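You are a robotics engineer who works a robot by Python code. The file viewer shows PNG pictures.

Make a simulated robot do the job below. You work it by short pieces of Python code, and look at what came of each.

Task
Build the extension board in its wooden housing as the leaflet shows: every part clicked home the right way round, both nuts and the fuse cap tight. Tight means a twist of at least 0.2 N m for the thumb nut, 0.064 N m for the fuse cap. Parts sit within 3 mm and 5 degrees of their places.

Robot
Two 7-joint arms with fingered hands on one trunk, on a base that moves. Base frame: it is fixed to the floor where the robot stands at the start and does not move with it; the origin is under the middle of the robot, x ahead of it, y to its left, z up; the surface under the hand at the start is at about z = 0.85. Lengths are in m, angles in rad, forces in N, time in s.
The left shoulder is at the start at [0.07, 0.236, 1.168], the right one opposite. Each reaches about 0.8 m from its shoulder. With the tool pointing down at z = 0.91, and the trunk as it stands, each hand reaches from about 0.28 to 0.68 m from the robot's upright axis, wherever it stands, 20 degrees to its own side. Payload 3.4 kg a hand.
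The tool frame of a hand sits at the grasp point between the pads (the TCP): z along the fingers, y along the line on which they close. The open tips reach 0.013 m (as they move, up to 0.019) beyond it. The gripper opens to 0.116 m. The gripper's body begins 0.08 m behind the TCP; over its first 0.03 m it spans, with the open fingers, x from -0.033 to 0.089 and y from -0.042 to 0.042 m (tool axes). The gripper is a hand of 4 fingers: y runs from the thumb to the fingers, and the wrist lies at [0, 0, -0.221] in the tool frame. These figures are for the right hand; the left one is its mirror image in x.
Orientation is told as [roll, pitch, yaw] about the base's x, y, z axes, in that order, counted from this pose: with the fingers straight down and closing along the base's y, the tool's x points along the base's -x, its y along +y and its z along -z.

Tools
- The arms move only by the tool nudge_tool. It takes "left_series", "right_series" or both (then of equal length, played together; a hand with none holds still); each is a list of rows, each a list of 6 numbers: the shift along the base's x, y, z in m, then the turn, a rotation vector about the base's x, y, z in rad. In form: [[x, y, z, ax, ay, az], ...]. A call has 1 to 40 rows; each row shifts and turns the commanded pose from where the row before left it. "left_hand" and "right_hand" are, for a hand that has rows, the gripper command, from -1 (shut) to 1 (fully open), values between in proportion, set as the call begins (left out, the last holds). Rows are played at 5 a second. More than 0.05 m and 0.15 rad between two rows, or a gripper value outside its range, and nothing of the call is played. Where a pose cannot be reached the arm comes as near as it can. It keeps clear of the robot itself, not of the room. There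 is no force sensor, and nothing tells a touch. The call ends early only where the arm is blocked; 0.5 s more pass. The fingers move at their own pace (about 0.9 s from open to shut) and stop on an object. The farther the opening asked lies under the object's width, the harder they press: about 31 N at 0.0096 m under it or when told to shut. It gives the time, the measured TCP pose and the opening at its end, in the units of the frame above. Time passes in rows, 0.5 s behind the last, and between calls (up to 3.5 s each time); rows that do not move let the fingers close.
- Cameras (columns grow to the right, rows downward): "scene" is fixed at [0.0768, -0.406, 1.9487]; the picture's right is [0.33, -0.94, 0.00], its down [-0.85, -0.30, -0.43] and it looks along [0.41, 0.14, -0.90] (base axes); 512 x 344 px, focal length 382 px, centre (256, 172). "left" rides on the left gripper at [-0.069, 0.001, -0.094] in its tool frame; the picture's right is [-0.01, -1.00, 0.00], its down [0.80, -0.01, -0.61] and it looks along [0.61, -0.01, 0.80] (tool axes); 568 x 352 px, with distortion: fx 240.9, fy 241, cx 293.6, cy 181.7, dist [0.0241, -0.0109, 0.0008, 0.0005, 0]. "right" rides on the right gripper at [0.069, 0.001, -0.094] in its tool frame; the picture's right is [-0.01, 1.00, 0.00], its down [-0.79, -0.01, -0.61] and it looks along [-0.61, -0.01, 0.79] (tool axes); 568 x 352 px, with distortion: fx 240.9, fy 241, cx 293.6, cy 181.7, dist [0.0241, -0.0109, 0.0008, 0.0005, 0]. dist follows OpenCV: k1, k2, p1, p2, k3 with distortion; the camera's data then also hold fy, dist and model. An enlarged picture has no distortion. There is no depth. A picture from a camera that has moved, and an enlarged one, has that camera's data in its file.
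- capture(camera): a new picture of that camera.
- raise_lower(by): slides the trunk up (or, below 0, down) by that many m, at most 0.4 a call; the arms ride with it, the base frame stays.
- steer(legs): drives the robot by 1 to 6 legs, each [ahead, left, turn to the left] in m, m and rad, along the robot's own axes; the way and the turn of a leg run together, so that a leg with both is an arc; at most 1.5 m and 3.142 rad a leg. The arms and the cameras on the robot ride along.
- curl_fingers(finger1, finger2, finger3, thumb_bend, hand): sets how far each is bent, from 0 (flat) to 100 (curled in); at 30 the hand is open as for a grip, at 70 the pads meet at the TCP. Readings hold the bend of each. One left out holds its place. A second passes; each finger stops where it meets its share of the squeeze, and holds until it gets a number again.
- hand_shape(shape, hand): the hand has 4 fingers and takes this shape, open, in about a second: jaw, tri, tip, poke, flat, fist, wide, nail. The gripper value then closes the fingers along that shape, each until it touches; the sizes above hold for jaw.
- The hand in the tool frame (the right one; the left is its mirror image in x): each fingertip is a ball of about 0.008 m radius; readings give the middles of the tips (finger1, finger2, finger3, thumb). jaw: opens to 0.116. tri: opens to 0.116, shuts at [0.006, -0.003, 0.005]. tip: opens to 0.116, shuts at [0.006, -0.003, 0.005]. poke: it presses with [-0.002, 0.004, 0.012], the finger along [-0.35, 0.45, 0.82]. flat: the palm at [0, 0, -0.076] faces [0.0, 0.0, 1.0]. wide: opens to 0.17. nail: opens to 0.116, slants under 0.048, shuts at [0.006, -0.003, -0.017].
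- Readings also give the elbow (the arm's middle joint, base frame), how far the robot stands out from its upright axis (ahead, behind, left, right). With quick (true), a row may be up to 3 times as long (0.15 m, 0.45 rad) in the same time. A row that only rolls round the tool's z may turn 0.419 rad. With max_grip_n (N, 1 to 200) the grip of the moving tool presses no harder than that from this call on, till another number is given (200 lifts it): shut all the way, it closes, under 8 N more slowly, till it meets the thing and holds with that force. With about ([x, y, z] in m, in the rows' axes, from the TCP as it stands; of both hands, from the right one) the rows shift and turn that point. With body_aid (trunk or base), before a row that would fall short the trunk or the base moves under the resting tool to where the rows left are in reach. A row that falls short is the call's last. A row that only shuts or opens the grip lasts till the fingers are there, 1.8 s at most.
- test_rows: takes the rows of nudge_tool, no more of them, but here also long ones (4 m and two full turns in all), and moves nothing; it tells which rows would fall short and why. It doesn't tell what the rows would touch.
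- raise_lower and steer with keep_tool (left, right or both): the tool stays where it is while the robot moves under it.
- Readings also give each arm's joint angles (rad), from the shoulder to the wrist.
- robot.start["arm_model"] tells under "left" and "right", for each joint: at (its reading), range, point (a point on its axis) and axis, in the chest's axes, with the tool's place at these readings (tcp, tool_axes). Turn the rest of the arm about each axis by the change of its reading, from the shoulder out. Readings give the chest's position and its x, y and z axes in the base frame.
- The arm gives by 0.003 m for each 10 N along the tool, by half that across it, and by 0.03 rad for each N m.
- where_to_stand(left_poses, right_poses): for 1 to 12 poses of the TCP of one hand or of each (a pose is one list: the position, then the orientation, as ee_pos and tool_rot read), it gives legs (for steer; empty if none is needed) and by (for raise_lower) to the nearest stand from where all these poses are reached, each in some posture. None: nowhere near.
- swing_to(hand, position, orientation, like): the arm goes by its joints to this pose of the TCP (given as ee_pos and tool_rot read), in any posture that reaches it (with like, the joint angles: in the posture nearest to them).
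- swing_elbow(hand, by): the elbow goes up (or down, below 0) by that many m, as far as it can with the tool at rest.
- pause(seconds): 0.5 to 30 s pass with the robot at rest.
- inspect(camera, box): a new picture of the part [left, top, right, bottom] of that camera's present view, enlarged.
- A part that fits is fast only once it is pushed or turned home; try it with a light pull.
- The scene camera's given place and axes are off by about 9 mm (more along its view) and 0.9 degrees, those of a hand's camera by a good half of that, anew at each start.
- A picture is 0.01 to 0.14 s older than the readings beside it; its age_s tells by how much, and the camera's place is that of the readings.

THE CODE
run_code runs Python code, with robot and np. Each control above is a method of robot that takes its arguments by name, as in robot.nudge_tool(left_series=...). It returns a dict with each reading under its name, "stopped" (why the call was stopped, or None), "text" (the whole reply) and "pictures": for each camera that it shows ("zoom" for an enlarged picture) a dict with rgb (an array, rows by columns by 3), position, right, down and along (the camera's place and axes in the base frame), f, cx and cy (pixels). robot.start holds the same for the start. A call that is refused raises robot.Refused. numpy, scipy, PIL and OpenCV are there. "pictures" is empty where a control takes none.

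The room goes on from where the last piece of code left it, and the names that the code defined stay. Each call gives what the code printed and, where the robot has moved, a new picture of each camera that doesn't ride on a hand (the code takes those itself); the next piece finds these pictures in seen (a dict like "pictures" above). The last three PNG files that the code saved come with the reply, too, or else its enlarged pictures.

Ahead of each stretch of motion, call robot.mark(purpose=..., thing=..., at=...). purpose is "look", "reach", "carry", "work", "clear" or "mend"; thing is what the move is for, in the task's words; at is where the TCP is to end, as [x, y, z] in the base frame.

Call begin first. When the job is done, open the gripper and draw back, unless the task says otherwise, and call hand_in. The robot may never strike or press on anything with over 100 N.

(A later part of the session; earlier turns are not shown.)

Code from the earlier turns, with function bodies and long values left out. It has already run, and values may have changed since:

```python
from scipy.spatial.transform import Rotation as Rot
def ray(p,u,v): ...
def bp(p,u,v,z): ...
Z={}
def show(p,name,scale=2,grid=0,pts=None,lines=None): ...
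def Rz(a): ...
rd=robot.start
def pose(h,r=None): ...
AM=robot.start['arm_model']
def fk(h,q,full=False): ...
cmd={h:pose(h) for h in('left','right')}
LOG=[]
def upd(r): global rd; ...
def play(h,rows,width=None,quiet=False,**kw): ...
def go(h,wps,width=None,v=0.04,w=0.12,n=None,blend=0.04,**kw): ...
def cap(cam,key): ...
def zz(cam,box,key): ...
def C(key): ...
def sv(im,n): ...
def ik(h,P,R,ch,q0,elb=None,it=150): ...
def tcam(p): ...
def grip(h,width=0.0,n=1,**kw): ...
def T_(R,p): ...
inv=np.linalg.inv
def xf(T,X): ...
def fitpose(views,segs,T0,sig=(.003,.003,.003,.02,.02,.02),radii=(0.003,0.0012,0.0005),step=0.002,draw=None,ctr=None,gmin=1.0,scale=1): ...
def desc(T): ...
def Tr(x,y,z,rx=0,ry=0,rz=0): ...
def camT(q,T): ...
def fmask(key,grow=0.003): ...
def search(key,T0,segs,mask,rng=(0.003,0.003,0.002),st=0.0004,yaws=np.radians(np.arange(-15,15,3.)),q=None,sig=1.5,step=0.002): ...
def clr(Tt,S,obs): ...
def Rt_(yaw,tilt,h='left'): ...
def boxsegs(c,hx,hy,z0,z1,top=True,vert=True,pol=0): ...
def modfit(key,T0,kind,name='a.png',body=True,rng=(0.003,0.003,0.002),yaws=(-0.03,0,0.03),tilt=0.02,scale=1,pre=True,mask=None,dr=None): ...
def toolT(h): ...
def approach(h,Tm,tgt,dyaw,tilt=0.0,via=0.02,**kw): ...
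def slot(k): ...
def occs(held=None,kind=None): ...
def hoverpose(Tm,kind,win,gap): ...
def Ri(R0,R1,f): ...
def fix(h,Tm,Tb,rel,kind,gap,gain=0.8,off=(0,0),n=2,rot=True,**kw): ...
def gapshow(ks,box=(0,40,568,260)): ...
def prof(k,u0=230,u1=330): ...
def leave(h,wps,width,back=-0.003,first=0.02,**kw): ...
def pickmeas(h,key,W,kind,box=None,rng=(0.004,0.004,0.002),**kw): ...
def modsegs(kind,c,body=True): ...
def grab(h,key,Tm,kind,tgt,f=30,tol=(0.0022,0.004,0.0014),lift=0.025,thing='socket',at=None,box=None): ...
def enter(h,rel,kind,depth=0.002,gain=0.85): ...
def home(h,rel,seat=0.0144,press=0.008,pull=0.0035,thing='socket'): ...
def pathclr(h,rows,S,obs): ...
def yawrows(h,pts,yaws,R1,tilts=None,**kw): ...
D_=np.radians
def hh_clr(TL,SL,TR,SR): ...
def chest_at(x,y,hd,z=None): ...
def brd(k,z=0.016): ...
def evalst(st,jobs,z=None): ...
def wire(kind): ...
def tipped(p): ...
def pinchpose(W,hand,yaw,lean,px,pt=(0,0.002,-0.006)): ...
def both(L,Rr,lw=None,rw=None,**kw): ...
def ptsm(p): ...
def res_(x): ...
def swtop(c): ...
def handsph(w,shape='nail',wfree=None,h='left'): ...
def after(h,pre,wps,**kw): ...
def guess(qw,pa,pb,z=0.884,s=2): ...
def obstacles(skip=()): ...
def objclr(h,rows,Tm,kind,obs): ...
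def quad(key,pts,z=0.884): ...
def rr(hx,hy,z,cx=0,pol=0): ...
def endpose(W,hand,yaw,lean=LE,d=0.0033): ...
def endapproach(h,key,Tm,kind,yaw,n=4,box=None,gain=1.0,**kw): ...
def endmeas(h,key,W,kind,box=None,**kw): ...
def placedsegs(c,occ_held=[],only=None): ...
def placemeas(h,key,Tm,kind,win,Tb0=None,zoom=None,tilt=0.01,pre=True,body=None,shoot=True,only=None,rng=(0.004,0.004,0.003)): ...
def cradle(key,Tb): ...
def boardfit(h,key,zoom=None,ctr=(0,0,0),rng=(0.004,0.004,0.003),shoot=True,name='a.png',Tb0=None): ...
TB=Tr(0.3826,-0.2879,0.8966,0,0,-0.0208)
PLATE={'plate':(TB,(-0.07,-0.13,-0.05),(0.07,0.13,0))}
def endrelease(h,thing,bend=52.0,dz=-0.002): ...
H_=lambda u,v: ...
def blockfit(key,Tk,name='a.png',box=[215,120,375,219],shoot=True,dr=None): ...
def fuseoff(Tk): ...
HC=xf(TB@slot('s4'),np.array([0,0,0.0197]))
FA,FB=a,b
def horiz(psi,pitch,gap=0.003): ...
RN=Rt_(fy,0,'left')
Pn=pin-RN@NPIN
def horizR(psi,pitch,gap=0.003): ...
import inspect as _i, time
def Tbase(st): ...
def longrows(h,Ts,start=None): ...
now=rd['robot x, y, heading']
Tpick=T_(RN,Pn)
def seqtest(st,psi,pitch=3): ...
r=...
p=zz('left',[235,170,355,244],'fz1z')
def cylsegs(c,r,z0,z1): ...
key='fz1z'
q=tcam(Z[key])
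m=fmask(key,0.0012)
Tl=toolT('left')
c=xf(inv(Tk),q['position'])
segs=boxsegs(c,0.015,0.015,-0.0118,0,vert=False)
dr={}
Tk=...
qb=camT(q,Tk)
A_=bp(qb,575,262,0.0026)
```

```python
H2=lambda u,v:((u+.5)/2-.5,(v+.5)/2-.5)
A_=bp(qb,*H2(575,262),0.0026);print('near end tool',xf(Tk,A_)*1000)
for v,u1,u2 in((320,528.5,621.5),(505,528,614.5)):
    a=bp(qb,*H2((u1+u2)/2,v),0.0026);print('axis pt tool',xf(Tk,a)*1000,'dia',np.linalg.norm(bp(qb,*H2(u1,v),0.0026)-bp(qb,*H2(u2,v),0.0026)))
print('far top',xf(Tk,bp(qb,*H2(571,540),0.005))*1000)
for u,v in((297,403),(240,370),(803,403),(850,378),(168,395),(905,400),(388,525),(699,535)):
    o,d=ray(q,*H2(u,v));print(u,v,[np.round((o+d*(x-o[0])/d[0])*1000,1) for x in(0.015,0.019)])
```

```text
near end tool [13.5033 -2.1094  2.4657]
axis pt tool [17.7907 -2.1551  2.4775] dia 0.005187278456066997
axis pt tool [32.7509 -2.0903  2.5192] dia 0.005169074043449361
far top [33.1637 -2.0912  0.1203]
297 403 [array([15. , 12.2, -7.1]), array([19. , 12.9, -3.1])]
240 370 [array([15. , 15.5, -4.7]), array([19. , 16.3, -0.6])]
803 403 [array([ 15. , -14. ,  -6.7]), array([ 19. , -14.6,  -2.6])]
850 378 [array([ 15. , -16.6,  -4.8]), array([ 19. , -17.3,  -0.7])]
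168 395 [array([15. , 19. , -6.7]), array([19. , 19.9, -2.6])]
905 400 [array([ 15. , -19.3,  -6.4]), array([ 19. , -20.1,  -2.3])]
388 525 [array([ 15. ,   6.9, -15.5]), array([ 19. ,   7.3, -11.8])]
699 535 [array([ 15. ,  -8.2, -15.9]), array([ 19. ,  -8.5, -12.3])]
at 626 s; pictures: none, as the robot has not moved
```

```python
P,R=pose('left');d=R@np.array([0.0003,-0.0013,0.0055])
play('left',[list(d*0.6)+[0,0,0],list(d*0.4)+[0,0,0],[0.]*6],width=0.005)
print(rd['left_fingertips'],rd['left_bend'])
def fusepic(key,Tk0):
    zz('left',[235,170,355,244],key);q=tcam(Z[key]);m=fmask(key,0.0012)
    c=xf(inv(Tk0),q['position']);segs=boxsegs(c,0.015,0.015,-0.0118,0,vert=False)
    T=search(key,Tk0,segs,m,(0.002,0.002,0.0015),yaws=(-0.02,0,0.02),st=0.0003);dr={}
    T=fitpose([(key,q,m)],segs,T,sig=(.002,.002,.002,.003,.003,.03),radii=(0.0008,0.0004,0.0003),step=0.001,draw=dr,scale=2)
    print('block in tool',desc(T),'world',desc(toolT('left')@T));sv(dr[key],'a.png');show(Z[key],'b.png',2);return T
WK=Tl@Tk;FK=inv(Tk)@np.array([[0.0135,-0.0021,0.0025,1],[0.0333,-0.0021,0.0025,1]]).T
Tk2=fusepic('fz2z',inv(toolT('left'))@WK);print((Tk2@FK).T*1000)
```

```text
left pos [0.5844 0.1091 0.8605] rot [0.001 0.002 1.225] err mm [-0.4  2.4 -0.5] erot [-0.002  0.002 -0.004] w 0.0044 q [1.525, 0.593, -1.841, 0.471, -1.319, 1.403, -0.496]
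[[-0.0196, 0.0094, -0.0174], [0.0192, 0.0108, -0.0167], [0.0193, -0.0099, -0.0169], [-0.0187, -0.0099, -0.0187]] [74.0, 74.0, 74.0, 49.0]
  search 1.37 [ 0.4 -1.1 -1.2] 0
  fit n=65 med=0.029mm inl=1.00 dx=[ 0.3  0.6  0.9  0.3 -0.3 -0.9]
block in tool [26.49  0.14 -0.55] rv [-1831.   2546.      1.4] world [575.    82.87 859.67] rv [ -0.3  -2.6 -19.3]
[[  13.3485   -0.2943   -3.1741 1000.    ]
 [  33.1484   -0.2454   -3.1496 1000.    ]]
at 627 s; pictures: scene, a.png, b.png
```

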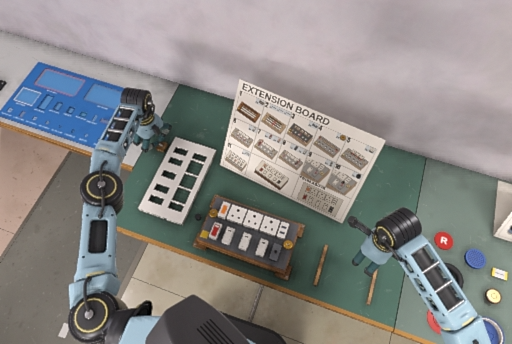

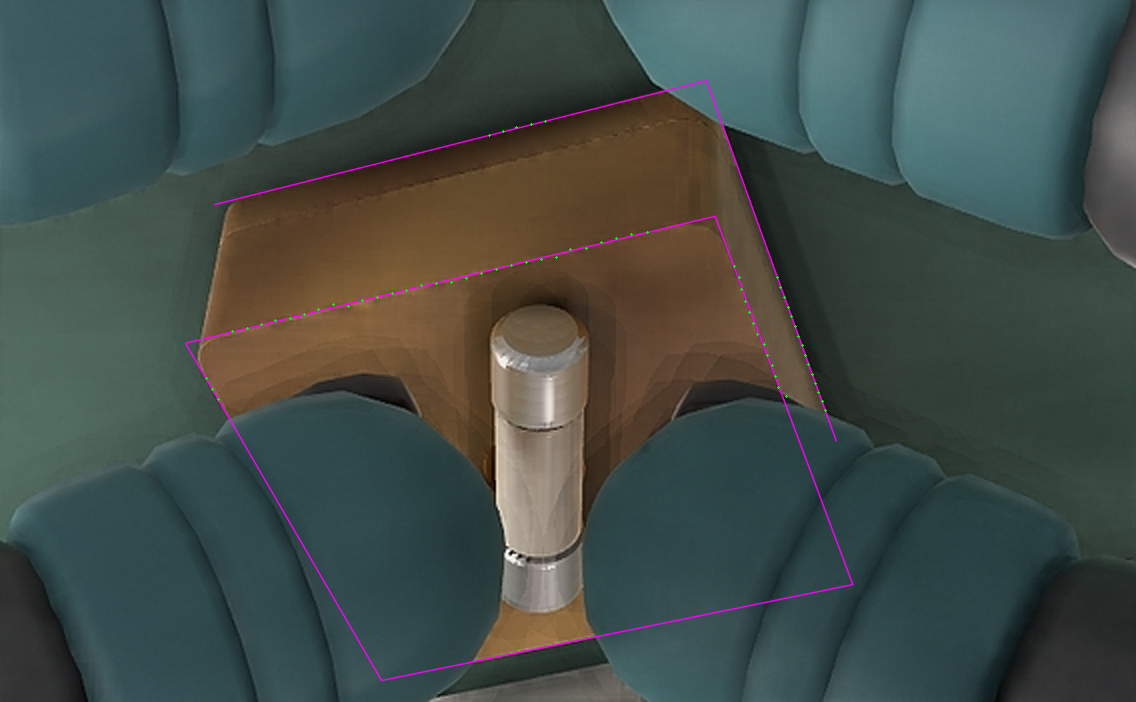

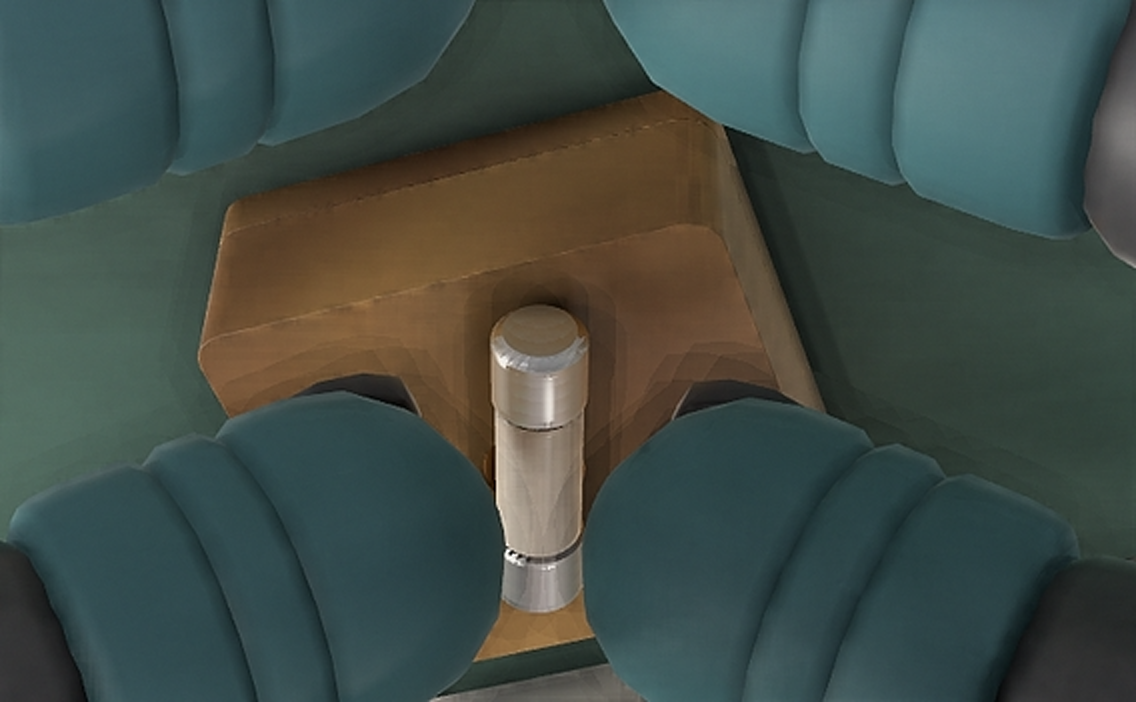

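```python
WK=toolT('left')@Tk2
play('left',[[0,0,-0.003,0,0,0],[0,0,-0.0018,0,0,0]])
print(rd['left_fingertips'],rd['left_bend'])
Tk3=fusepic('fz3z',inv(toolT('left'))@WK);print((Tk3@FK).T*1000)
```

```text
left pos [0.5845 0.1075 0.8551] rot [0.    0.002 1.225] err mm [-0.3  0.8 -1.1] erot [-0.002  0.001 -0.004] w 0.0048 q [1.52, 0.6, -1.841, 0.483, -1.321, 1.395, -0.487]
[[-0.0196, 0.0094, -0.0174], [0.0192, 0.0108, -0.0167], [0.0193, -0.0099, -0.0169], [-0.0187, -0.0099, -0.0187]] [74.0, 74.0, 74.0, 49.0]
  search 1.57 [ 0.1 -0.2 -0. ] 0
  fit n=64 med=0.015mm inl=0.98 dx=[ 0.1  1.   1.1  0.6  1.7 -0.7]
block in tool [24.86 -0.31 -5.5 ] rv [-1829.9  2548.2    -0.8] world [575.2  83.7 860.8] rv [  0.4  -1.  -20.1]
[[  11.7121   -0.7253   -8.1215 1000.    ]
 [  31.5121   -0.7045   -8.0989 1000.    ]]
at 628 s; pictures: scene, a.png, b.png
```

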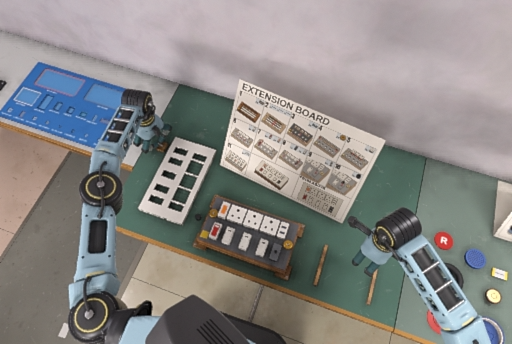

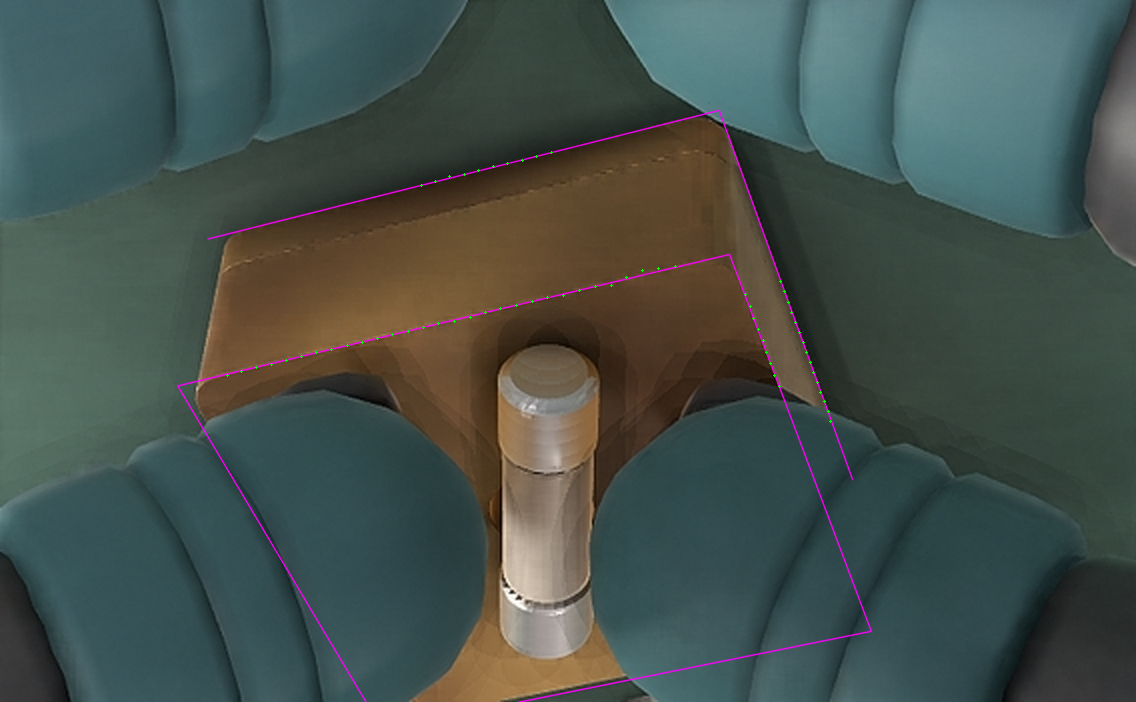

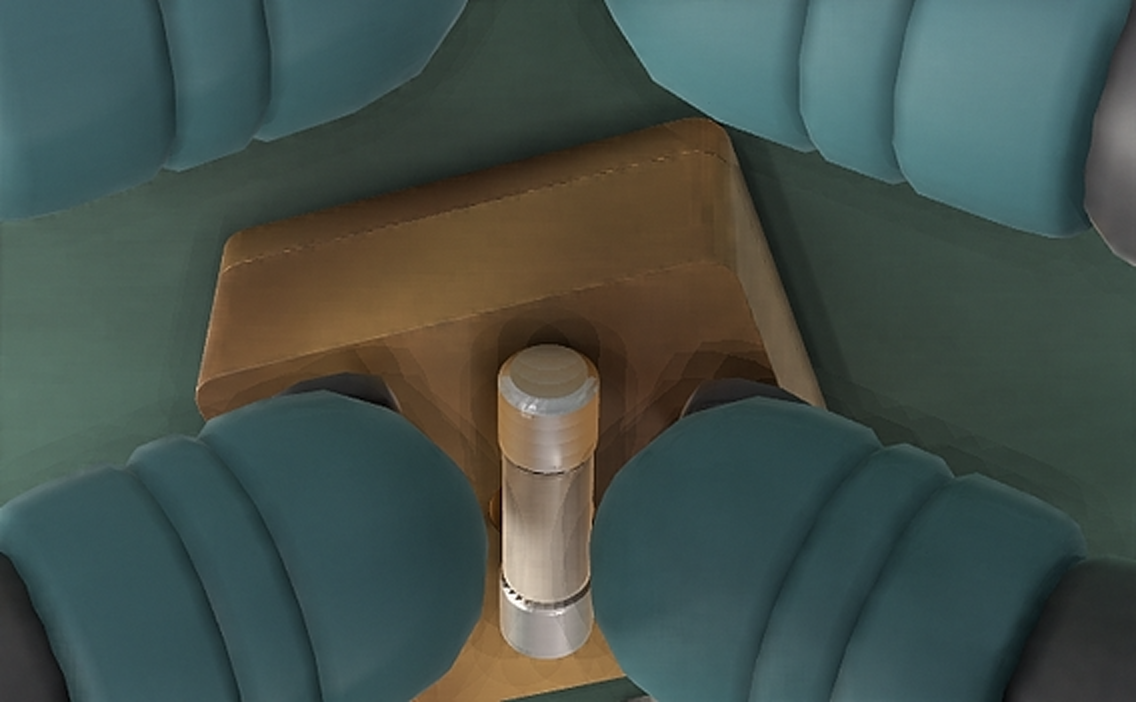

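```python
WK=toolT('left')@Tk3
grip('left',0.0,max_grip_n=5)
print(rd['left_fingertips'],rd['left_bend'],rd['time'])
zz('left',[235,170,355,244],'fz4z');show(Z['fz4z'],'b.png',2)
```

```text
left pos [0.5846 0.1073 0.855 ] rot [0.001 0.002 1.225] err mm [-0.2  0.6 -1.2] erot [-0.002  0.002 -0.004] w 0.0003 q [1.518, 0.599, -1.841, 0.483, -1.321, 1.395, -0.489]
[[-0.0196, 0.006, -0.0173], [0.0193, 0.0057, -0.0168], [0.0191, -0.006, -0.017], [-0.0187, -0.0065, -0.0167]] [76.0, 76.0, 76.0, 55.0] 628.8
at 629 s; pictures: scene, b.png
```

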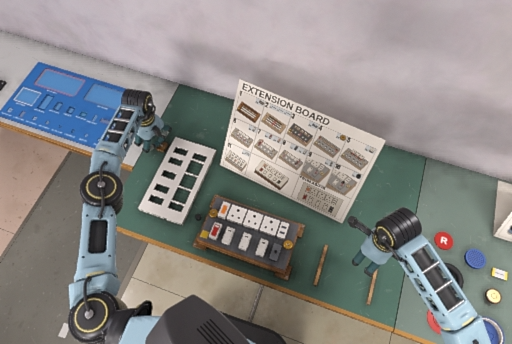

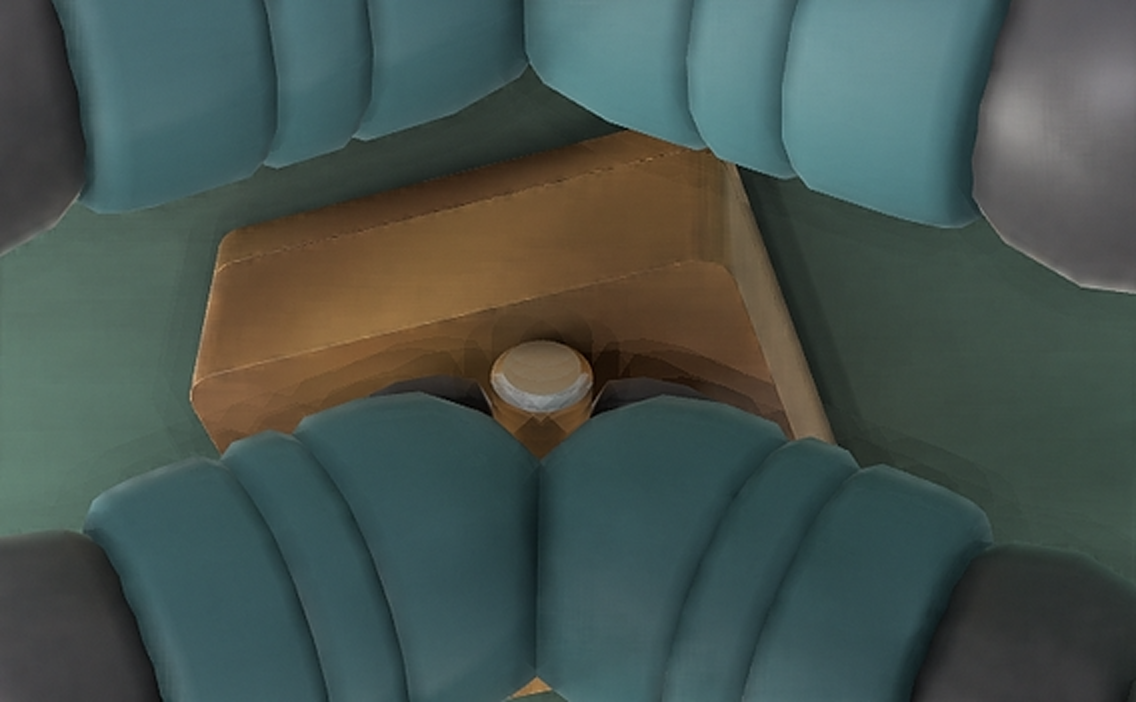

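```python
last={}
for r in LOG:
    for hh in('left','right'):
        f=r.get(hh+'_fingertips')
        if f is None: continue
        f=np.array(f);a=(f[0,1]-f[3,1])*500;b=(f[1,1]-f[2,1])*500
        if min(a,b)<10:
            k=(r[hh+'_shape'],round(a),round(b))
            if last.get(hh)!=k: print(r['time'],hh,r[hh+'_shape'],'w',r[hh+'_width'],'cam pair ±%.1f far ±%.1f'%(a,b),'z',np.round(f[:,2]*1000,1),r[hh+'_bend'])
            last[hh]=k
print(rd['text'])
```

```text
17.9 left jaw w 0.0071 cam pair ±10.1 far ±9.4 z [3.5 3.1 2.5 3.6] [68.0, 67.0, 71.0, 69.0]
29.8 left jaw w 0.0072 cam pair ±9.3 far ±9.4 z [4.6 3.1 2.5 2.1] [68.0, 67.0, 71.0, 69.0]
33.6 left jaw w 0.0003 cam pair ±4.8 far ±4.8 z [3.5 3.8 3.1 3.2] [72.0, 71.0, 72.0, 72.0]
35.8 left jaw w 0.0003 cam pair ±4.1 far ±4.7 z [4.2 3.8 4.3 3.2] [72.0, 71.0, 72.0, 72.0]
39.2 left jaw w 0.0048 cam pair ±6.8 far ±6.0 z [2.9 2.5 2.9 3.3] [72.0, 72.0, 71.0, 68.0]
54.6 left jaw w 0.0018 cam pair ±4.4 far ±9.4 z [4.5 4.  3.8 3.3] [71.0, 69.0, 69.0, 73.0]
67.7 left jaw w 0.0002 cam pair ±3.8 far ±4.7 z [4.5 4.3 4.5 3.6] [71.0, 72.0, 71.0, 71.0]
68.8 left jaw w 0.0002 cam pair ±4.5 far ±4.7 z [5.2 4.3 4.5 3.6] [71.0, 72.0, 71.0, 72.0]
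70.5 left jaw w 0.0002 cam pair ±4.5 far ±4.0 z [5.2 4.3 5.8 3.6] [71.0, 72.0, 71.0, 72.0]
91.3 right jaw w 0.0 cam pair ±5.2 far ±10.3 z [4.3 4.2 3.7 4.1] [71.0, 69.0, 69.0, 70.0]
107.8 right jaw w 0.0003 cam pair ±4.3 far ±4.4 z [5.1 3.4 4.2 4.7] [71.0, 72.0, 71.0, 70.0]
121.3 right wide w 0.0 cam pair ±4.5 far ±4.6 z [5.4 3.8 4.  2.4] [71.0, 71.0, 72.0, 72.0]
152.3 right nail w 0.0138 cam pair ±18.3 far ±8.1 z [-17.1 -16.8 -17.3 -16.6] [67.0, 75.0, 75.0, 48.0]
153.5 right nail w 0.0097 cam pair ±15.3 far ±5.5 z [-20.4 -19.6 -18.4 -17.5] [72.0, 77.0, 77.0, 48.0]
156.4 right nail w 0.011 cam pair ±16.8 far ±7.0 z [-17.4 -17.  -17.1 -16.8] [69.0, 75.0, 75.0, 48.0]
157.6 right nail w 0.0087 cam pair ±13.8 far ±5.8 z [-18.1 -17.6 -18.1 -17.7] [71.0, 76.0, 77.0, 48.0]
164.7 right nail w 0.0068 cam pair ±11.5 far ±5.8 z [-20.1 -17.6 -18.1 -18.9] [75.0, 76.0, 77.0, 48.0]
170.4 right nail w 0.0108 cam pair ±17.8 far ±6.8 z [-16.5 -17.3 -17.1 -16.8] [68.0, 76.0, 75.0, 48.0]
173.6 right nail w 0.0093 cam pair ±14.6 far ±4.9 z [-19.4 -18.3 -18.9 -19.5] [71.0, 77.0, 77.0, 48.0]
177.2 right nail w 0.0098 cam pair ±14.0 far ±4.9 z [-18.6 -18.3 -18.9 -19.5] [72.0, 77.0, 77.0, 48.0]
187.7 right nail w 0.0126 cam pair ±18.1 far ±7.0 z [-17.  -17.  -16.6 -17.9] [67.0, 76.0, 75.0, 48.0]
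193.4 right nail w 0.0092 cam pair ±14.0 far ±5.0 z [-18.6 -18.8 -18.1 -19. ] [71.0, 77.0, 77.0, 48.0]
199.3 right nail w 0.0125 cam pair ±17.8 far ±7.5 z [-17.1 -17.3 -17.1 -16.7] [67.0, 76.0, 75.0, 48.0]
204.9 right nail w 0.0096 cam pair ±13.4 far ±4.8 z [-18.7 -19.6 -19.3 -18.8] [72.0, 78.0, 77.0, 48.0]
211.0 right nail w 0.0127 cam pair ±18.3 far ±7.0 z [-17.2 -16.3 -17.  -17.3] [68.0, 76.0, 76.0, 48.0]
213.6 right nail w 0.0106 cam pair ±14.7 far ±4.6 z [-18.8 -20.2 -20.1 -20.3] [72.0, 78.0, 77.0, 48.0]
218.8 right nail w 0.0107 cam pair ±14.5 far ±4.6 z [-20.1 -20.2 -20.1 -20.3] [72.0, 78.0, 77.0, 48.0]
226.4 right nail w 0.0136 cam pair ±19.2 far ±7.1 z [-16.8 -17.  -17.5 -18.7] [67.0, 76.0, 76.0, 48.0]
228.7 right nail w 0.011 cam pair ±14.9 far ±5.2 z [-19.9 -19.1 -20.5 -20.3] [72.0, 78.0, 78.0, 48.0]
245.2 right nail w 0.0117 cam pair ±17.7 far ±7.4 z [-16.6 -16.5 -17.7 -17.4] [67.0, 76.0, 76.0, 48.0]
248.2 right nail w 0.0024 cam pair ±7.3 far ±5.0 z [-21.9 -18.  -17.8 -22.3] [77.0, 77.0, 77.0, 51.0]
251.1 right nail w 0.0003 cam pair ±5.0 far ±4.2 z [-22.6 -18.  -17.4 -23.7] [76.0, 77.0, 77.0, 58.0]
256.6 right nail w 0.0137 cam pair ±19.3 far ±8.6 z [-16.5 -17.3 -16.7 -17.3] [68.0, 74.0, 75.0, 48.0]
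257.5 right nail w 0.0115 cam pair ±15.3 far ±4.3 z [-20.2 -20.3 -19.8 -19.8] [72.0, 77.0, 78.0, 48.0]
271.0 left nail w 0.0087 cam pair ±14.8 far ±7.2 z [-16.8 -17.6 -17.9 -18.5] [71.0, 76.0, 76.0, 48.0]
272.2 left nail w 0.0084 cam pair ±14.9 far ±5.5 z [-16.8 -18.9 -19.5 -16.9] [70.0, 77.0, 76.0, 48.0]
279.6 left nail w 0.0041 cam pair ±10.7 far ±6.1 z [-19.6 -17.9 -17.8 -19.2] [73.0, 77.0, 76.0, 49.0]
283.8 left nail w 0.0092 cam pair ±15.7 far ±7.2 z [-17.7 -17.  -16.8 -16.9] [70.0, 76.0, 76.0, 48.0]
286.9 left nail w 0.0083 cam pair ±14.8 far ±5.1 z [-18.3 -19.6 -19.1 -18.2] [71.0, 77.0, 77.0, 48.0]
290.8 left nail w 0.0082 cam pair ±14.1 far ±5.1 z [-17.9 -19.6 -19.1 -18.2] [71.0, 77.0, 77.0, 48.0]
296.6 left nail w 0.0111 cam pair ±17.1 far ±6.5 z [-17.5 -17.1 -16.6 -17.1] [68.0, 76.0, 76.0, 48.0]
302.2 left nail w 0.0085 cam pair ±13.5 far ±5.1 z [-19.6 -18.7 -18.6 -18.3] [71.0, 77.0, 77.0, 48.0]
308.1 left nail w 0.0102 cam pair ±17.0 far ±7.3 z [-16.6 -16.8 -16.7 -17.6] [68.0, 76.0, 75.0, 48.0]
313.7 left nail w 0.0089 cam pair ±13.8 far ±5.4 z [-18.8 -19.1 -18.4 -17.8] [71.0, 77.0, 77.0, 48.0]
319.5 left nail w 0.0101 cam pair ±16.9 far ±7.4 z [-18.4 -17.6 -17.  -16.5] [69.0, 75.0, 76.0, 48.0]
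325.1 left nail w 0.0084 cam pair ±14.6 far ±4.5 z [-18.  -19.8 -19.3 -18.9] [71.0, 77.0, 77.0, 48.0]
331.6 left nail w 0.0089 cam pair ±15.5 far ±7.2 z [-17.  -18.  -17.1 -16.8] [70.0, 76.0, 75.0, 48.0]
334.1 left nail w 0.0089 cam pair ±14.1 far ±5.3 z [-18.9 -18.9 -18.5 -17.8] [71.0, 77.0, 77.0, 48.0]
353.7 left nail w 0.0098 cam pair ±14.7 far ±4.9 z [-18.9 -18.7 -18.5 -18.7] [71.0, 78.0, 77.0, 48.0]
555.5 left jaw w 0.0312 cam pair ±9.4 far ±28.4 z [-1.7  3.8  4.2 -0.4] [73.0, 56.0, 56.0, 62.0]
619.1 left jaw w 0.0006 cam pair ±5.9 far ±8.1 z [3.9 3.8 3.2 5.1] [71.0, 70.0, 70.0, 71.0]
620.6 left jaw w 0.0 cam pair ±5.9 far ±4.3 z [3.9 3.4 3.1 5.1] [71.0, 72.0, 72.0, 71.0]
626.9 left nail w 0.0044 cam pair ±9.7 far ±10.4 z [-17.4 -16.7 -16.9 -18.7] [74.0, 74.0, 74.0, 49.0]
628.8 left nail w 0.0003 cam pair ±6.2 far ±5.9 z [-17.3 -16.8 -17.  -16.7] [76.0, 76.0, 76.0, 55.0]
time: 628.8
left_ee_pos: [0.5846, 0.1073, 0.855]
left_tool_rot: [0.001, 0.002, 1.225]
left_width: 0.0003
left_shape: nail
left_bend: [76.0, 76.0, 76.0, 55.0]
left_fingertips: [[-0.0196, 0.006, -0.0173], [0.0193, 0.0057, -0.0168], [0.0191, -0.006, -0.017], [-0.0187, -0.0065, -0.0167]]
left_joint angles: [1.518, 0.599, -1.841, 0.483, -1.321, 1.395, -0.489]
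left_elbow: [0.289, 0.0401, 1.1265]
right_ee_pos: [0.4021, -0.6073, 0.9807]
right_tool_rot: [0.002, 0.002, -1.907]
right_width: 0.0531
right_shape: jaw
right_bend: [52.0, 52.0, 52.0, 51.0]
right_fingertips: [[0.0188, 0.0358, 0.0054], [-0.0186, 0.0342, 0.0043], [-0.019, -0.0347, 0.0033], [0.018, -0.0354, 0.0056]]
right_joint angles: [1.499, 1.206, -1.302, 2.049, -1.503, 1.758, -1.946]
right_elbow: [0.1817, -0.8107, 1.1452]
left joints allow a turn about the tool's z of: [2.443, -3.491]
trunk travel left (down, up): [-0.652, 0.288]
robot x, y, heading: [-0.0208, -0.3355, 0.013]
stands out: [0.676, 0.263, 0.528, 0.55]
chest position: [-0.0152, -0.3343, 1.1452]
chest axes: [[0.9999, 0.0125, -0.003], [-0.0125, 0.9999, 0.0], [0.003, 0.0001, 1.0]]
at 629 s; pictures: none, as the robot has not moved
```

```python
grip('left',0.0,max_grip_n=20)
print(rd['left_fingertips'],rd['left_bend'],rd['time'])
zz('left',[263,192,323,229],'fz5z');show(Z['fz5z'],'b.png',2)
```

```text
left pos [0.5846 0.1073 0.855 ] rot [0.001 0.002 1.225] err mm [-0.2  0.6 -1.2] erot [-0.002  0.002 -0.004] w 0.0003 q [1.518, 0.599, -1.841, 0.483, -1.321, 1.395, -0.489]
[[-0.0186, 0.0049, -0.0179], [0.0193, 0.0057, -0.0168], [0.0191, -0.006, -0.017], [-0.0189, -0.0055, -0.0177]] [77.0, 76.0, 76.0, 56.0] 629.7
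at 630 s; pictures: scene, b.png
```

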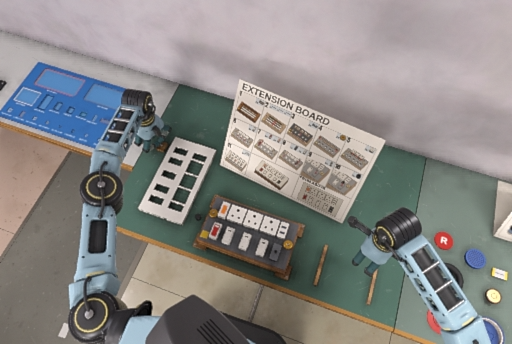

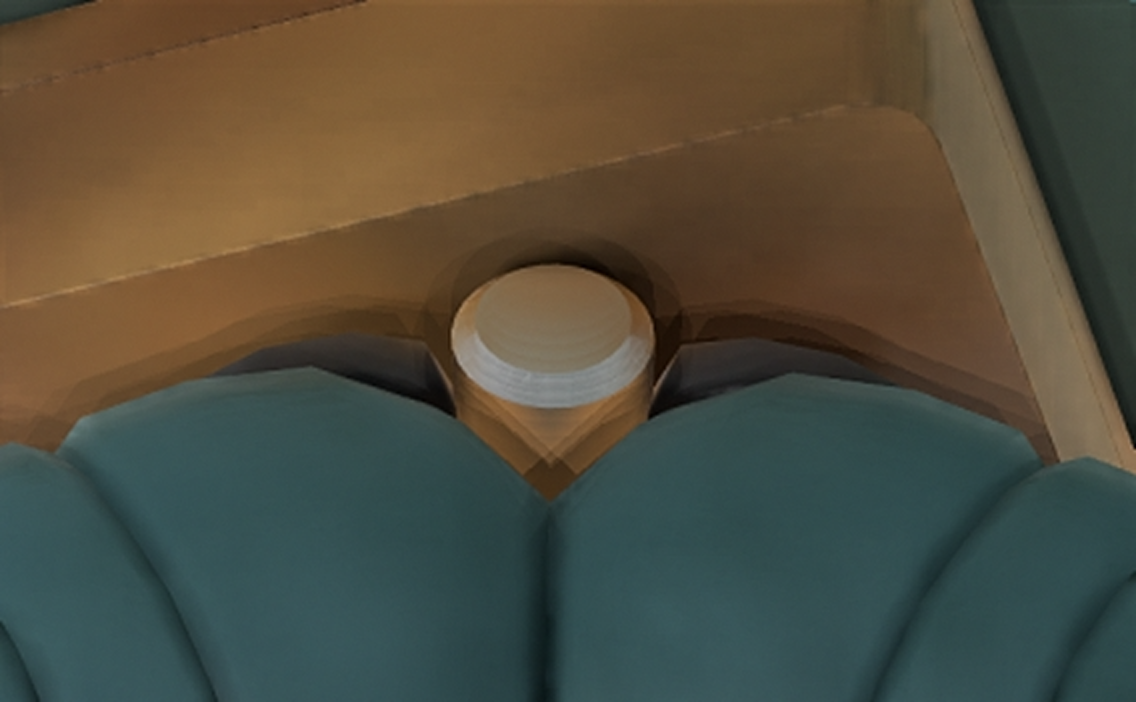

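```python
P=pose('left')[0];robot.mark(purpose='mend',thing='fuse',at=[float(P[0]),float(P[1]),float(P[2]+0.012)])
play('left',[[0,0,0.004,0,0,0],[0,0,0.008,0,0,0]])
print(rd['left_fingertips'],rd['left_bend'],rd['time'])
zz('left',[235,170,355,244],'fz6z');show(Z['fz6z'],'b.png',2)
```

```text
left pos [0.5833 0.1078 0.8654] rot [0.    0.002 1.225] err mm [-1.5  1.1 -2.8] erot [-0.002  0.001 -0.004] w 0.0003 q [1.546, 0.623, -1.845, 0.527, -1.328, 1.408, -0.468]
[[-0.0186, 0.0049, -0.0179], [0.0193, 0.0057, -0.0168], [0.0191, -0.006, -0.017], [-0.0193, -0.005, -0.0197]] [77.0, 76.0, 76.0, 56.0] 630.8
at 631 s; pictures: scene, b.png
```

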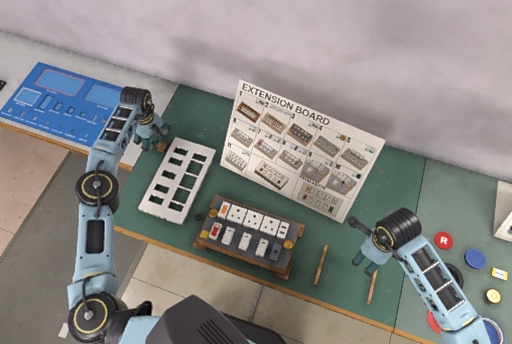

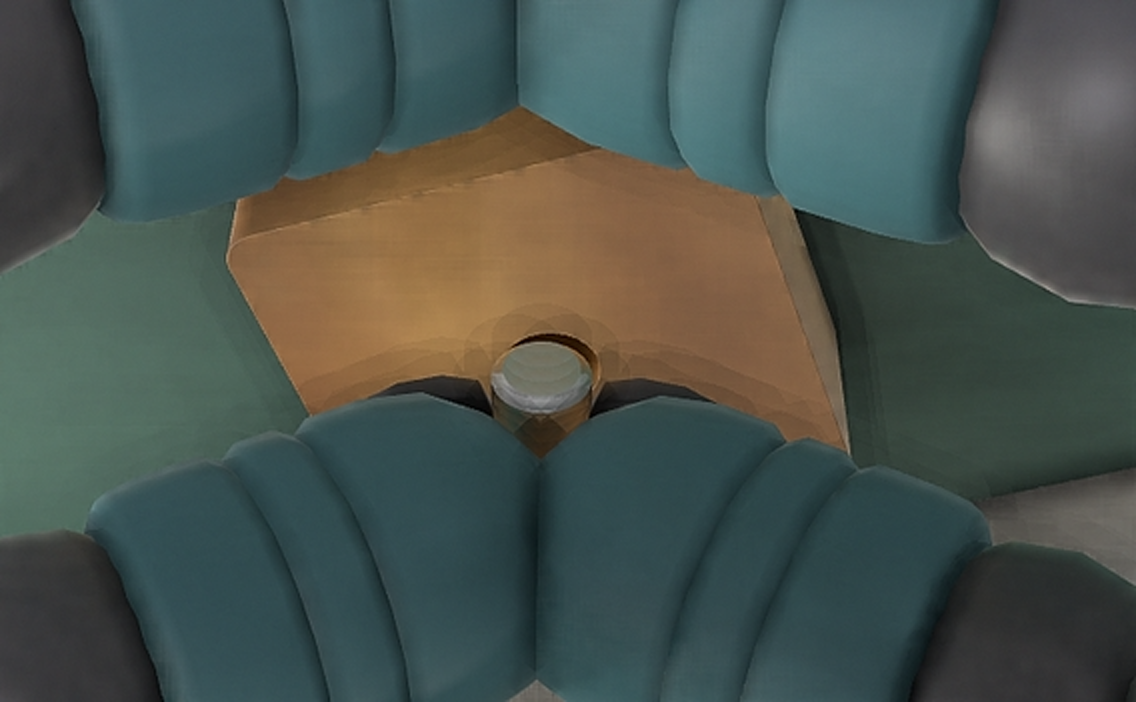

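```python
NP=np.array([0.0317,-0.0003,-0.0081])
def ikq(h,T,ch,q0,j3=None,it=200):
    """least-change IK, optionally with joint 3 pinned"""
    cp,cR=ch;Pt=cR.T@(T[:3,3]-cp);Rt=cR.T@T[:3,:3];q=np.array(q0,float);rg=np.array(AM[h]['range'])
    if j3 is not None: q[2]=j3
    for _ in range(it):
        p,r,pts,ax=fk(h,q,True);e=np.r_[Pt-p,0.3*Rot.from_matrix(Rt@r.T).as_rotvec()]
        J=np.vstack([np.cross(ax,p-pts).T,0.3*ax.T])
        if j3 is not None: J[:,2]=0
        dq=J.T@np.linalg.solve(J@J.T+1e-4*np.eye(6),e);dq*=min(1,0.25/np.abs(dq).max());q=np.clip(q+dq,rg[:,0],rg[:,1])
        if np.abs(dq).max()<3e-4: break
    p,r,pts,ax=fk(h,q,True);return q,np.linalg.norm(e),cp+pts@cR.T
for st,psi in [((-0.2,-0.45,0),0),((-0.25,-0.45,0),0),((-0.25,-0.34,0),-10),((-0.25,-0.34,0),0),((-0.3,-0.45,0),0),((-0.2,-0.55,0),5)]:
    ch=chest_at(*st);T=horiz(psi,5,0);print(st,psi)
    for j3 in(-0.6,-1.0,-1.4,-1.8):
        q,e,pts=ikq('left',T,ch,[0.6,0.3,-1.2,1.8,0.0,-1.0,-2.2],j3);print('   ',np.round(q,2),round(e*1000,1),'elb',np.round(pts[3],2))
```

```text
(-0.2, -0.45, 0) 0
    [ 0.02  0.08 -0.6   2.   -0.89 -0.79 -3.  ] 251.9 elb [-0.1  -0.21  0.87]
    [ 0.41  0.45 -1.    2.01 -0.75 -1.15 -3.  ] 134.1 elb [-0.01 -0.11  0.92]
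    [ 0.81  0.59 -1.4   2.01 -0.59 -1.36 -3.  ] 51.6 elb [ 0.05 -0.08  0.98]
    [ 1.2   0.58 -1.8   2.01 -0.4  -1.5  -2.91] 0.0 elb [ 0.1  -0.09  1.05]
(-0.25, -0.45, 0) 0
    [ 0.21  0.09 -0.6   1.83 -0.82 -0.79 -3.  ] 234.9 elb [-0.1  -0.2   0.88]
    [ 0.54  0.41 -1.    1.83 -0.68 -1.07 -3.  ] 122.7 elb [-0.03 -0.12  0.93]
    [ 0.9   0.54 -1.4   1.83 -0.52 -1.25 -3.  ] 38.9 elb [ 0.02 -0.1   0.99]
    [ 1.26  0.53 -1.8   1.83 -0.34 -1.37 -2.86] 0.0 elb [ 0.06 -0.1   1.06]
(-0.25, -0.34, 0) -10
    [ 0.21 -0.19 -0.6   1.64 -0.87 -0.61 -3.  ] 281.4 elb [-0.1  -0.17  0.89]
    [ 0.54  0.14 -1.    1.64 -0.73 -0.92 -3.  ] 153.4 elb [-0.02 -0.09  0.92]
    [ 0.9   0.28 -1.4   1.64 -0.54 -1.13 -3.  ] 56.7 elb [ 0.04 -0.05  0.98]
    [ 1.27  0.27 -1.8   1.64 -0.32 -1.26 -2.88] 0.0 elb [ 0.08 -0.06  1.06]
(-0.25, -0.34, 0) 0
    [ 0.2  -0.31 -0.6   1.54 -1.19 -0.72 -3.  ] 220.8 elb [-0.1 -0.2  0.9]
    [ 0.54  0.01 -1.    1.54 -0.87 -1.09 -3.  ] 139.1 elb [-0.02 -0.12  0.92]
    [ 0.9   0.16 -1.4   1.54 -0.57 -1.32 -3.  ] 54.9 elb [ 0.04 -0.09  0.98]
    [ 1.26  0.15 -1.8   1.54 -0.25 -1.45 -2.88] 0.0 elb [ 0.08 -0.09  1.06]
(-0.3, -0.45, 0) 0
    [ 0.37  0.08 -0.6   1.63 -0.78 -0.75 -3.  ] 216.6 elb [-0.11 -0.21  0.9 ]
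    [ 0.66  0.35 -1.    1.63 -0.64 -0.98 -3.  ] 111.3 elb [-0.05 -0.14  0.94]
    [ 0.98  0.47 -1.4   1.63 -0.47 -1.13 -3.  ] 27.8 elb [-0.01 -0.11  1.  ]
    [ 1.3   0.46 -1.8   1.63 -0.29 -1.23 -2.83] 0.0 elb [ 0.02 -0.12  1.07]
(-0.2, -0.55, 0) 5
    [ 0.09  0.51 -0.6   2.13 -0.74 -0.94 -3.  ] 174.5 elb [-0.08 -0.19  0.9 ]
    [ 0.45  0.79 -1.    2.13 -0.65 -1.18 -3.  ] 79.5 elb [-0.02 -0.14  0.96]
    [ 0.82  0.88 -1.4   2.13 -0.56 -1.32 -3.  ] 16.0 elb [ 0.02 -0.12  1.01]
    [ 1.19  0.88 -1.8   2.13 -0.45 -1.42 -2.86] 0.1 elb [ 0.05 -0.12  1.07]
at 631 s; pictures: none, as the robot has not moved
```

```python
S=handsph(-0.0038,'nail',h='left');obs=obstacles();obs['plate']=PLATE;obs['s4_top']=(T_(np.eye(3),HC),(-0.004,-0.004,-0.005),(0.004,0.004,0))
for psi in(-70,-55,-40,-30,-20,-10,0,10,20):
    print(psi,[{k:v for k,v in clr(horiz(psi,pt,-0.005),S,obs).items() if v<6} for pt in(4,10)])
rg=np.array(AM['left']['range']);rng_=np.random.default_rng(0)
def allsol(h,T,ch,n=40):
    out=[]
    for i in range(n):
        q0=rg[:,0]+(rg[:,1]-rg[:,0])*rng_.uniform(0.1,0.9,7);q0[0]=rng_.uniform(0,1.8);q0[1]=rng_.uniform(0,1)
        q,e,pts=ikq(h,T,ch,q0,j3=rng_.uniform(-2.3,0.3),it=60)
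        if e<0.001: out.append((float(np.minimum(q-rg[:,0],rg[:,1]-q).min()),q,pts[3]))
    return out
t0=time.time()
for st,z,psi in [((-0.2,-0.45,0),1.145,-10),((-0.2,-0.34,0),1.145,-25),((-0.15,-0.4,0),1.3,-20),((-0.25,-0.5,0),0.95,-10)]:
    o=allsol('left',horiz(psi,6,0),chest_at(*st,z=z));print(st,z,psi)
    for m,q,e in sorted(o,key=lambda x:x[1][2]): print('   ',round(m,2),np.round(q,2),np.round(e,2))
print(time.time()-t0)
```

```text
Traceback (most recent call last):
  File "code334", line 3, in <module>
    print(psi,[{k:v for k,v in clr(horiz(psi,pt,-0.005),S,obs).items() if v<6} for pt in(4,10)])
                               ~~~^^^^^^^^^^^^^^^^^^^^^^^^^^^^
  File "code168", line 19, in clr
    P=xf(Tt,S[:,:3]);return {k:round(float((bdist(P,*o)-S[:,3]).min()*1000),1) for k,o in obs.items()}
                                            ~~~~~^^^^^^
TypeError: bdist() missing 2 required positional arguments: 'lo' and 'hi'
at 631 s; pictures: none, as the robot has not moved
```

```python
print(type(PLATE),len(PLATE))
obs=obstacles();obs['plate']=(TB,(-0.073,-0.133,-0.05),(0.073,0.133,0));obs['s4_top']=(T_(np.eye(3),HC),(-0.004,-0.004,-0.005),(0.004,0.004,0))
for psi in(-70,-55,-40,-30,-20,-10,0,10,20):
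    print(psi,[{k:v for k,v in clr(horiz(psi,pt,-0.005),S,obs).items() if v<6} for pt in(4,10)])
rg=np.array(AM['left']['range']);rng_=np.random.default_rng(0)
def allsol(h,T,ch,n=30):
    out=[]
    for i in range(n):
        q0=rg[:,0]+(rg[:,1]-rg[:,0])*rng_.uniform(0.1,0.9,7);q0[0]=rng_.uniform(0,1.8);q0[1]=rng_.uniform(0,1)
        q,e,pts=ikq(h,T,ch,q0,j3=rng_.uniform(-2.3,0.3),it=50)
        if e<0.001: out.append((float(np.minimum(q-rg[:,0],rg[:,1]-q).min()),q,pts[3]))
    return out
t0=time.time()
for st,z,psi in [((-0.2,-0.45,0),1.145,-10),((-0.2,-0.34,0),1.145,-25),((-0.15,-0.4,0),1.3,-20),((-0.25,-0.5,0),0.95,-10)]:
    o=allsol('left',horiz(psi,6,0),chest_at(*st,z=z));print(st,z,psi)
    for m,q,e in sorted(o,key=lambda x:x[1][2]): print('   ',round(m,2),np.round(q,2),np.round(e,2))
print(time.time()-t0)
```

```text
<class 'dict'> 1
-70 [{'b3': 2.5, 's3': 3.2, 's3_top': 0.5, 's2': 3.2, 's2_top': -0.8, 's4': 3.8, 's4_top': 1.1}, {'b3': 4.6, 's3': 5.1, 's3_top': 2.8, 's4': 5.1, 's4_top': 1.5}]
-55 [{'s3': 0.4, 's3_top': -0.8, 's2': 3.6, 's2_top': 1.9, 's4': 4.0, 's4_top': 1.6}, {'s3': 3.2, 's3_top': 1.1, 's4': 5.2, 's4_top': 1.8}]
-40 [{'s3': 1.5, 's3_top': -0.8, 's4': 3.6, 's4_top': 1.9}, {'s3': 3.7, 's3_top': 1.1, 's4': 4.9, 's4_top': 2.0}]
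-30 [{'s3': 1.8, 's3_top': -0.8, 's4': 3.3, 's4_top': 1.7}, {'s3': 4.1, 's3_top': 1.1, 's4': 4.8, 's4_top': 1.9}]
-20 [{'s3': 1.5, 's3_top': -0.8, 's4': 4.2, 's4_top': 1.4}, {'s3': 3.9, 's3_top': 1.1, 's4': 5.6, 's4_top': 1.7}]
-10 [{'s3': 0.6, 's3_top': -1.5, 's4': 4.6, 's4_top': 1.2}, {'s3': 3.3, 's3_top': 0.5, 's4': 5.6, 's4_top': 1.5}]
0 [{'s3': 1.6, 's3_top': -0.5, 's4': 4.7, 's4_top': 1.1}, {'s3': 3.7, 's3_top': 1.2, 's4': 5.6, 's4_top': 1.3}]
10 [{'s3': 3.5, 's3_top': 2.5, 's4': 4.6, 's4_top': 1.0}, {'s3': 5.2, 's3_top': 3.1, 's4': 5.6, 's4_top': 1.4}]
20 [{'s3': 5.7, 's4': 4.1, 's4_top': 1.1}, {'s4': 5.6, 's4_top': 1.5}]
(-0.2, -0.45, 0) 1.145 -10
    0.27 [ 1.69  0.5  -2.3   2.07 -0.25 -1.4  -2.52] [ 0.12 -0.1   1.16]
    0.36 [ 1.56  0.59 -2.16  2.07 -0.31 -1.36 -2.64] [ 0.11 -0.08  1.13]
    0.04 [ 1.55  0.6  -2.15  2.07  2.82  1.36  0.49] [ 0.11 -0.08  1.12]
    0.05 [ 1.53  0.61 -2.13  2.07  2.81  1.35  0.47] [ 0.11 -0.08  1.12]
    0.08 [ 1.46  0.64 -2.06  2.07  2.78  1.33  0.42] [ 0.1  -0.07  1.11]
    0.24 [ 0.9   0.73 -1.47  2.07  2.62  1.16  0.03] [ 0.05 -0.05  1.01]
    0.01 [ 0.64  0.68 -1.2   2.07 -0.57 -1.06  3.  ] [ 0.02 -0.06  0.97]
    0.08 [ 0.55  0.64 -1.1   2.07 -0.59 -1.02  2.92] [ 0.01 -0.07  0.95]
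    0.36 [ 0.26  0.47 -0.8   2.07 -0.62 -0.86  2.64] [-0.04 -0.11  0.9 ]
    0.34 [ 0.23  0.44 -0.77  2.07  2.52  0.84 -0.53] [-0.05 -0.11  0.9 ]
    0.45 [ 0.08  0.28 -0.61  2.07 -0.6  -0.73  2.38] [-0.08 -0.15  0.88]
    0.36 [-0.09 -0.04 -0.4   2.07 -0.45 -0.56  1.9 ] [-0.13 -0.23  0.87]
    0.11 [-0.12 -0.12 -0.37  2.07  2.76  0.53 -1.37] [-0.13 -0.25  0.87]
    0.09 [-0.13 -0.14 -0.35  2.07  2.78  0.52 -1.41] [-0.14 -0.26  0.87]
    0.16 [-0.17 -0.24 -0.31  2.07 -0.27 -0.49  1.54] [-0.14 -0.29  0.88]
    0.02 [-0.21 -0.38 -0.25  2.07 -0.11 -0.47  1.26] [-0.15 -0.32  0.89]
(-0.2, -0.34, 0) 1.145 -25
    0.32 [ 1.67  0.29 -2.24  1.9  -0.28 -1.2  -2.5 ] [ 0.14 -0.04  1.15]
    0.28 [ 1.46  0.42 -2.02  1.9  -0.37 -1.13 -2.72] [ 0.13 -0.01  1.1 ]
    0.13 [ 1.34  0.46 -1.89  1.9   2.74  1.09  0.31] [ 0.12 -0.    1.08]
    0.21 [ 0.91  0.5  -1.46  1.9   2.65  0.94 -0.05] [0.08 0.   0.99]
    0.22 [ 0.85  0.49 -1.39  1.9   2.64  0.91 -0.11] [0.07 0.   0.98]
    0.22 [ 0.83  0.49 -1.37  1.9   2.64  0.9  -0.13] [0.06 0.   0.98]
    0.08 [ 0.73  0.47 -1.27  1.9  -0.51 -0.86  2.92] [ 0.05 -0.    0.96]
    0.33 [ 0.51  0.38 -1.04  1.9  -0.51 -0.76  2.68] [ 0.01 -0.02  0.92]
    0.59 [ 0.33  0.25 -0.85  1.9  -0.47 -0.67  2.42] [-0.02 -0.05  0.89]
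    0.61 [ 0.3   0.23 -0.82  1.9  -0.46 -0.66  2.37] [-0.03 -0.06  0.89]
    0.16 [ 0.24  0.17 -0.76  1.9   2.71  0.63 -0.88] [-0.04 -0.07  0.88]
    0.52 [ 0.2   0.12 -0.71  1.9  -0.41 -0.6   2.16] [-0.05 -0.09  0.88]
    0.48 [ 0.16  0.08 -0.68  1.9  -0.38 -0.58  2.08] [-0.06 -0.1   0.88]
(-0.15, -0.4, 0) 1.3 -20
    0.57 [ 0.95  0.5  -1.98  1.69  2.29  1.19  0.54] [ 0.12 -0.05  1.14]
    0.32 [ 0.82  0.53 -1.82  1.69 -0.93 -1.1  -2.68] [ 0.1  -0.05  1.12]
    0.82 [ 0.4   0.54 -1.32  1.69  2.    0.82  0.26] [ 0.03 -0.05  1.07]
    0.82 [ 0.36  0.53 -1.27  1.69  1.99  0.79  0.24] [ 0.02 -0.05  1.07]
    0.1 [ 0.34  0.52 -1.25  1.69 -1.16 -0.78 -2.91] [ 0.02 -0.05  1.07]
    0.08 [ 0.31  0.51 -1.21  1.69 -1.18 -0.75 -2.92] [ 0.01 -0.05  1.06]
    0.57 [-0.15  0.17 -0.6   1.69  1.68  0.27 -0.03] [-0.09 -0.13  1.03]
    0.3 [-0.29 -0.11 -0.35  1.69 -0.99  0.02  2.36] [-0.13 -0.2   1.03]
    0.29 [-0.29 -0.11 -0.35  1.69  1.7  -0.02 -0.33] [-0.13 -0.2   1.03]
    0.24 [-0.3  -0.13 -0.33  1.69 -1.41  0.04  2.76] [-0.13 -0.21  1.03]
    0.19 [-0.32 -0.22 -0.27  1.69  1.57 -0.12 -0.3 ] [-0.14 -0.23  1.04]
    0.12 [-0.34 -0.28 -0.22  1.69  1.52 -0.18 -0.31] [-0.14 -0.24  1.04]
(-0.25, -0.5, 0) 0.95 -10
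    0.17 [ 2.19  0.79 -2.16  2.14  0.21 -0.99 -2.83] [ 0.   -0.08  1.06]
    0.11 [ 2.12  0.82 -2.09  2.14  0.21 -1.   -2.89] [ 0.   -0.08  1.04]
    0.08 [ 1.42  0.89 -1.35  2.14  0.18 -1.08  2.92] [ 0.02 -0.07  0.93]
    0.38 [ 0.76  0.55 -0.62  2.14  0.08 -1.15  2.32] [ 0.01 -0.13  0.79]
    0.22 [ 0.46 -0.18 -0.18  2.14 -0.09 -1.15  1.53] [-0.03 -0.32  0.72]
3.176786184310913
at 631 s; pictures: none, as the robot has not moved
```

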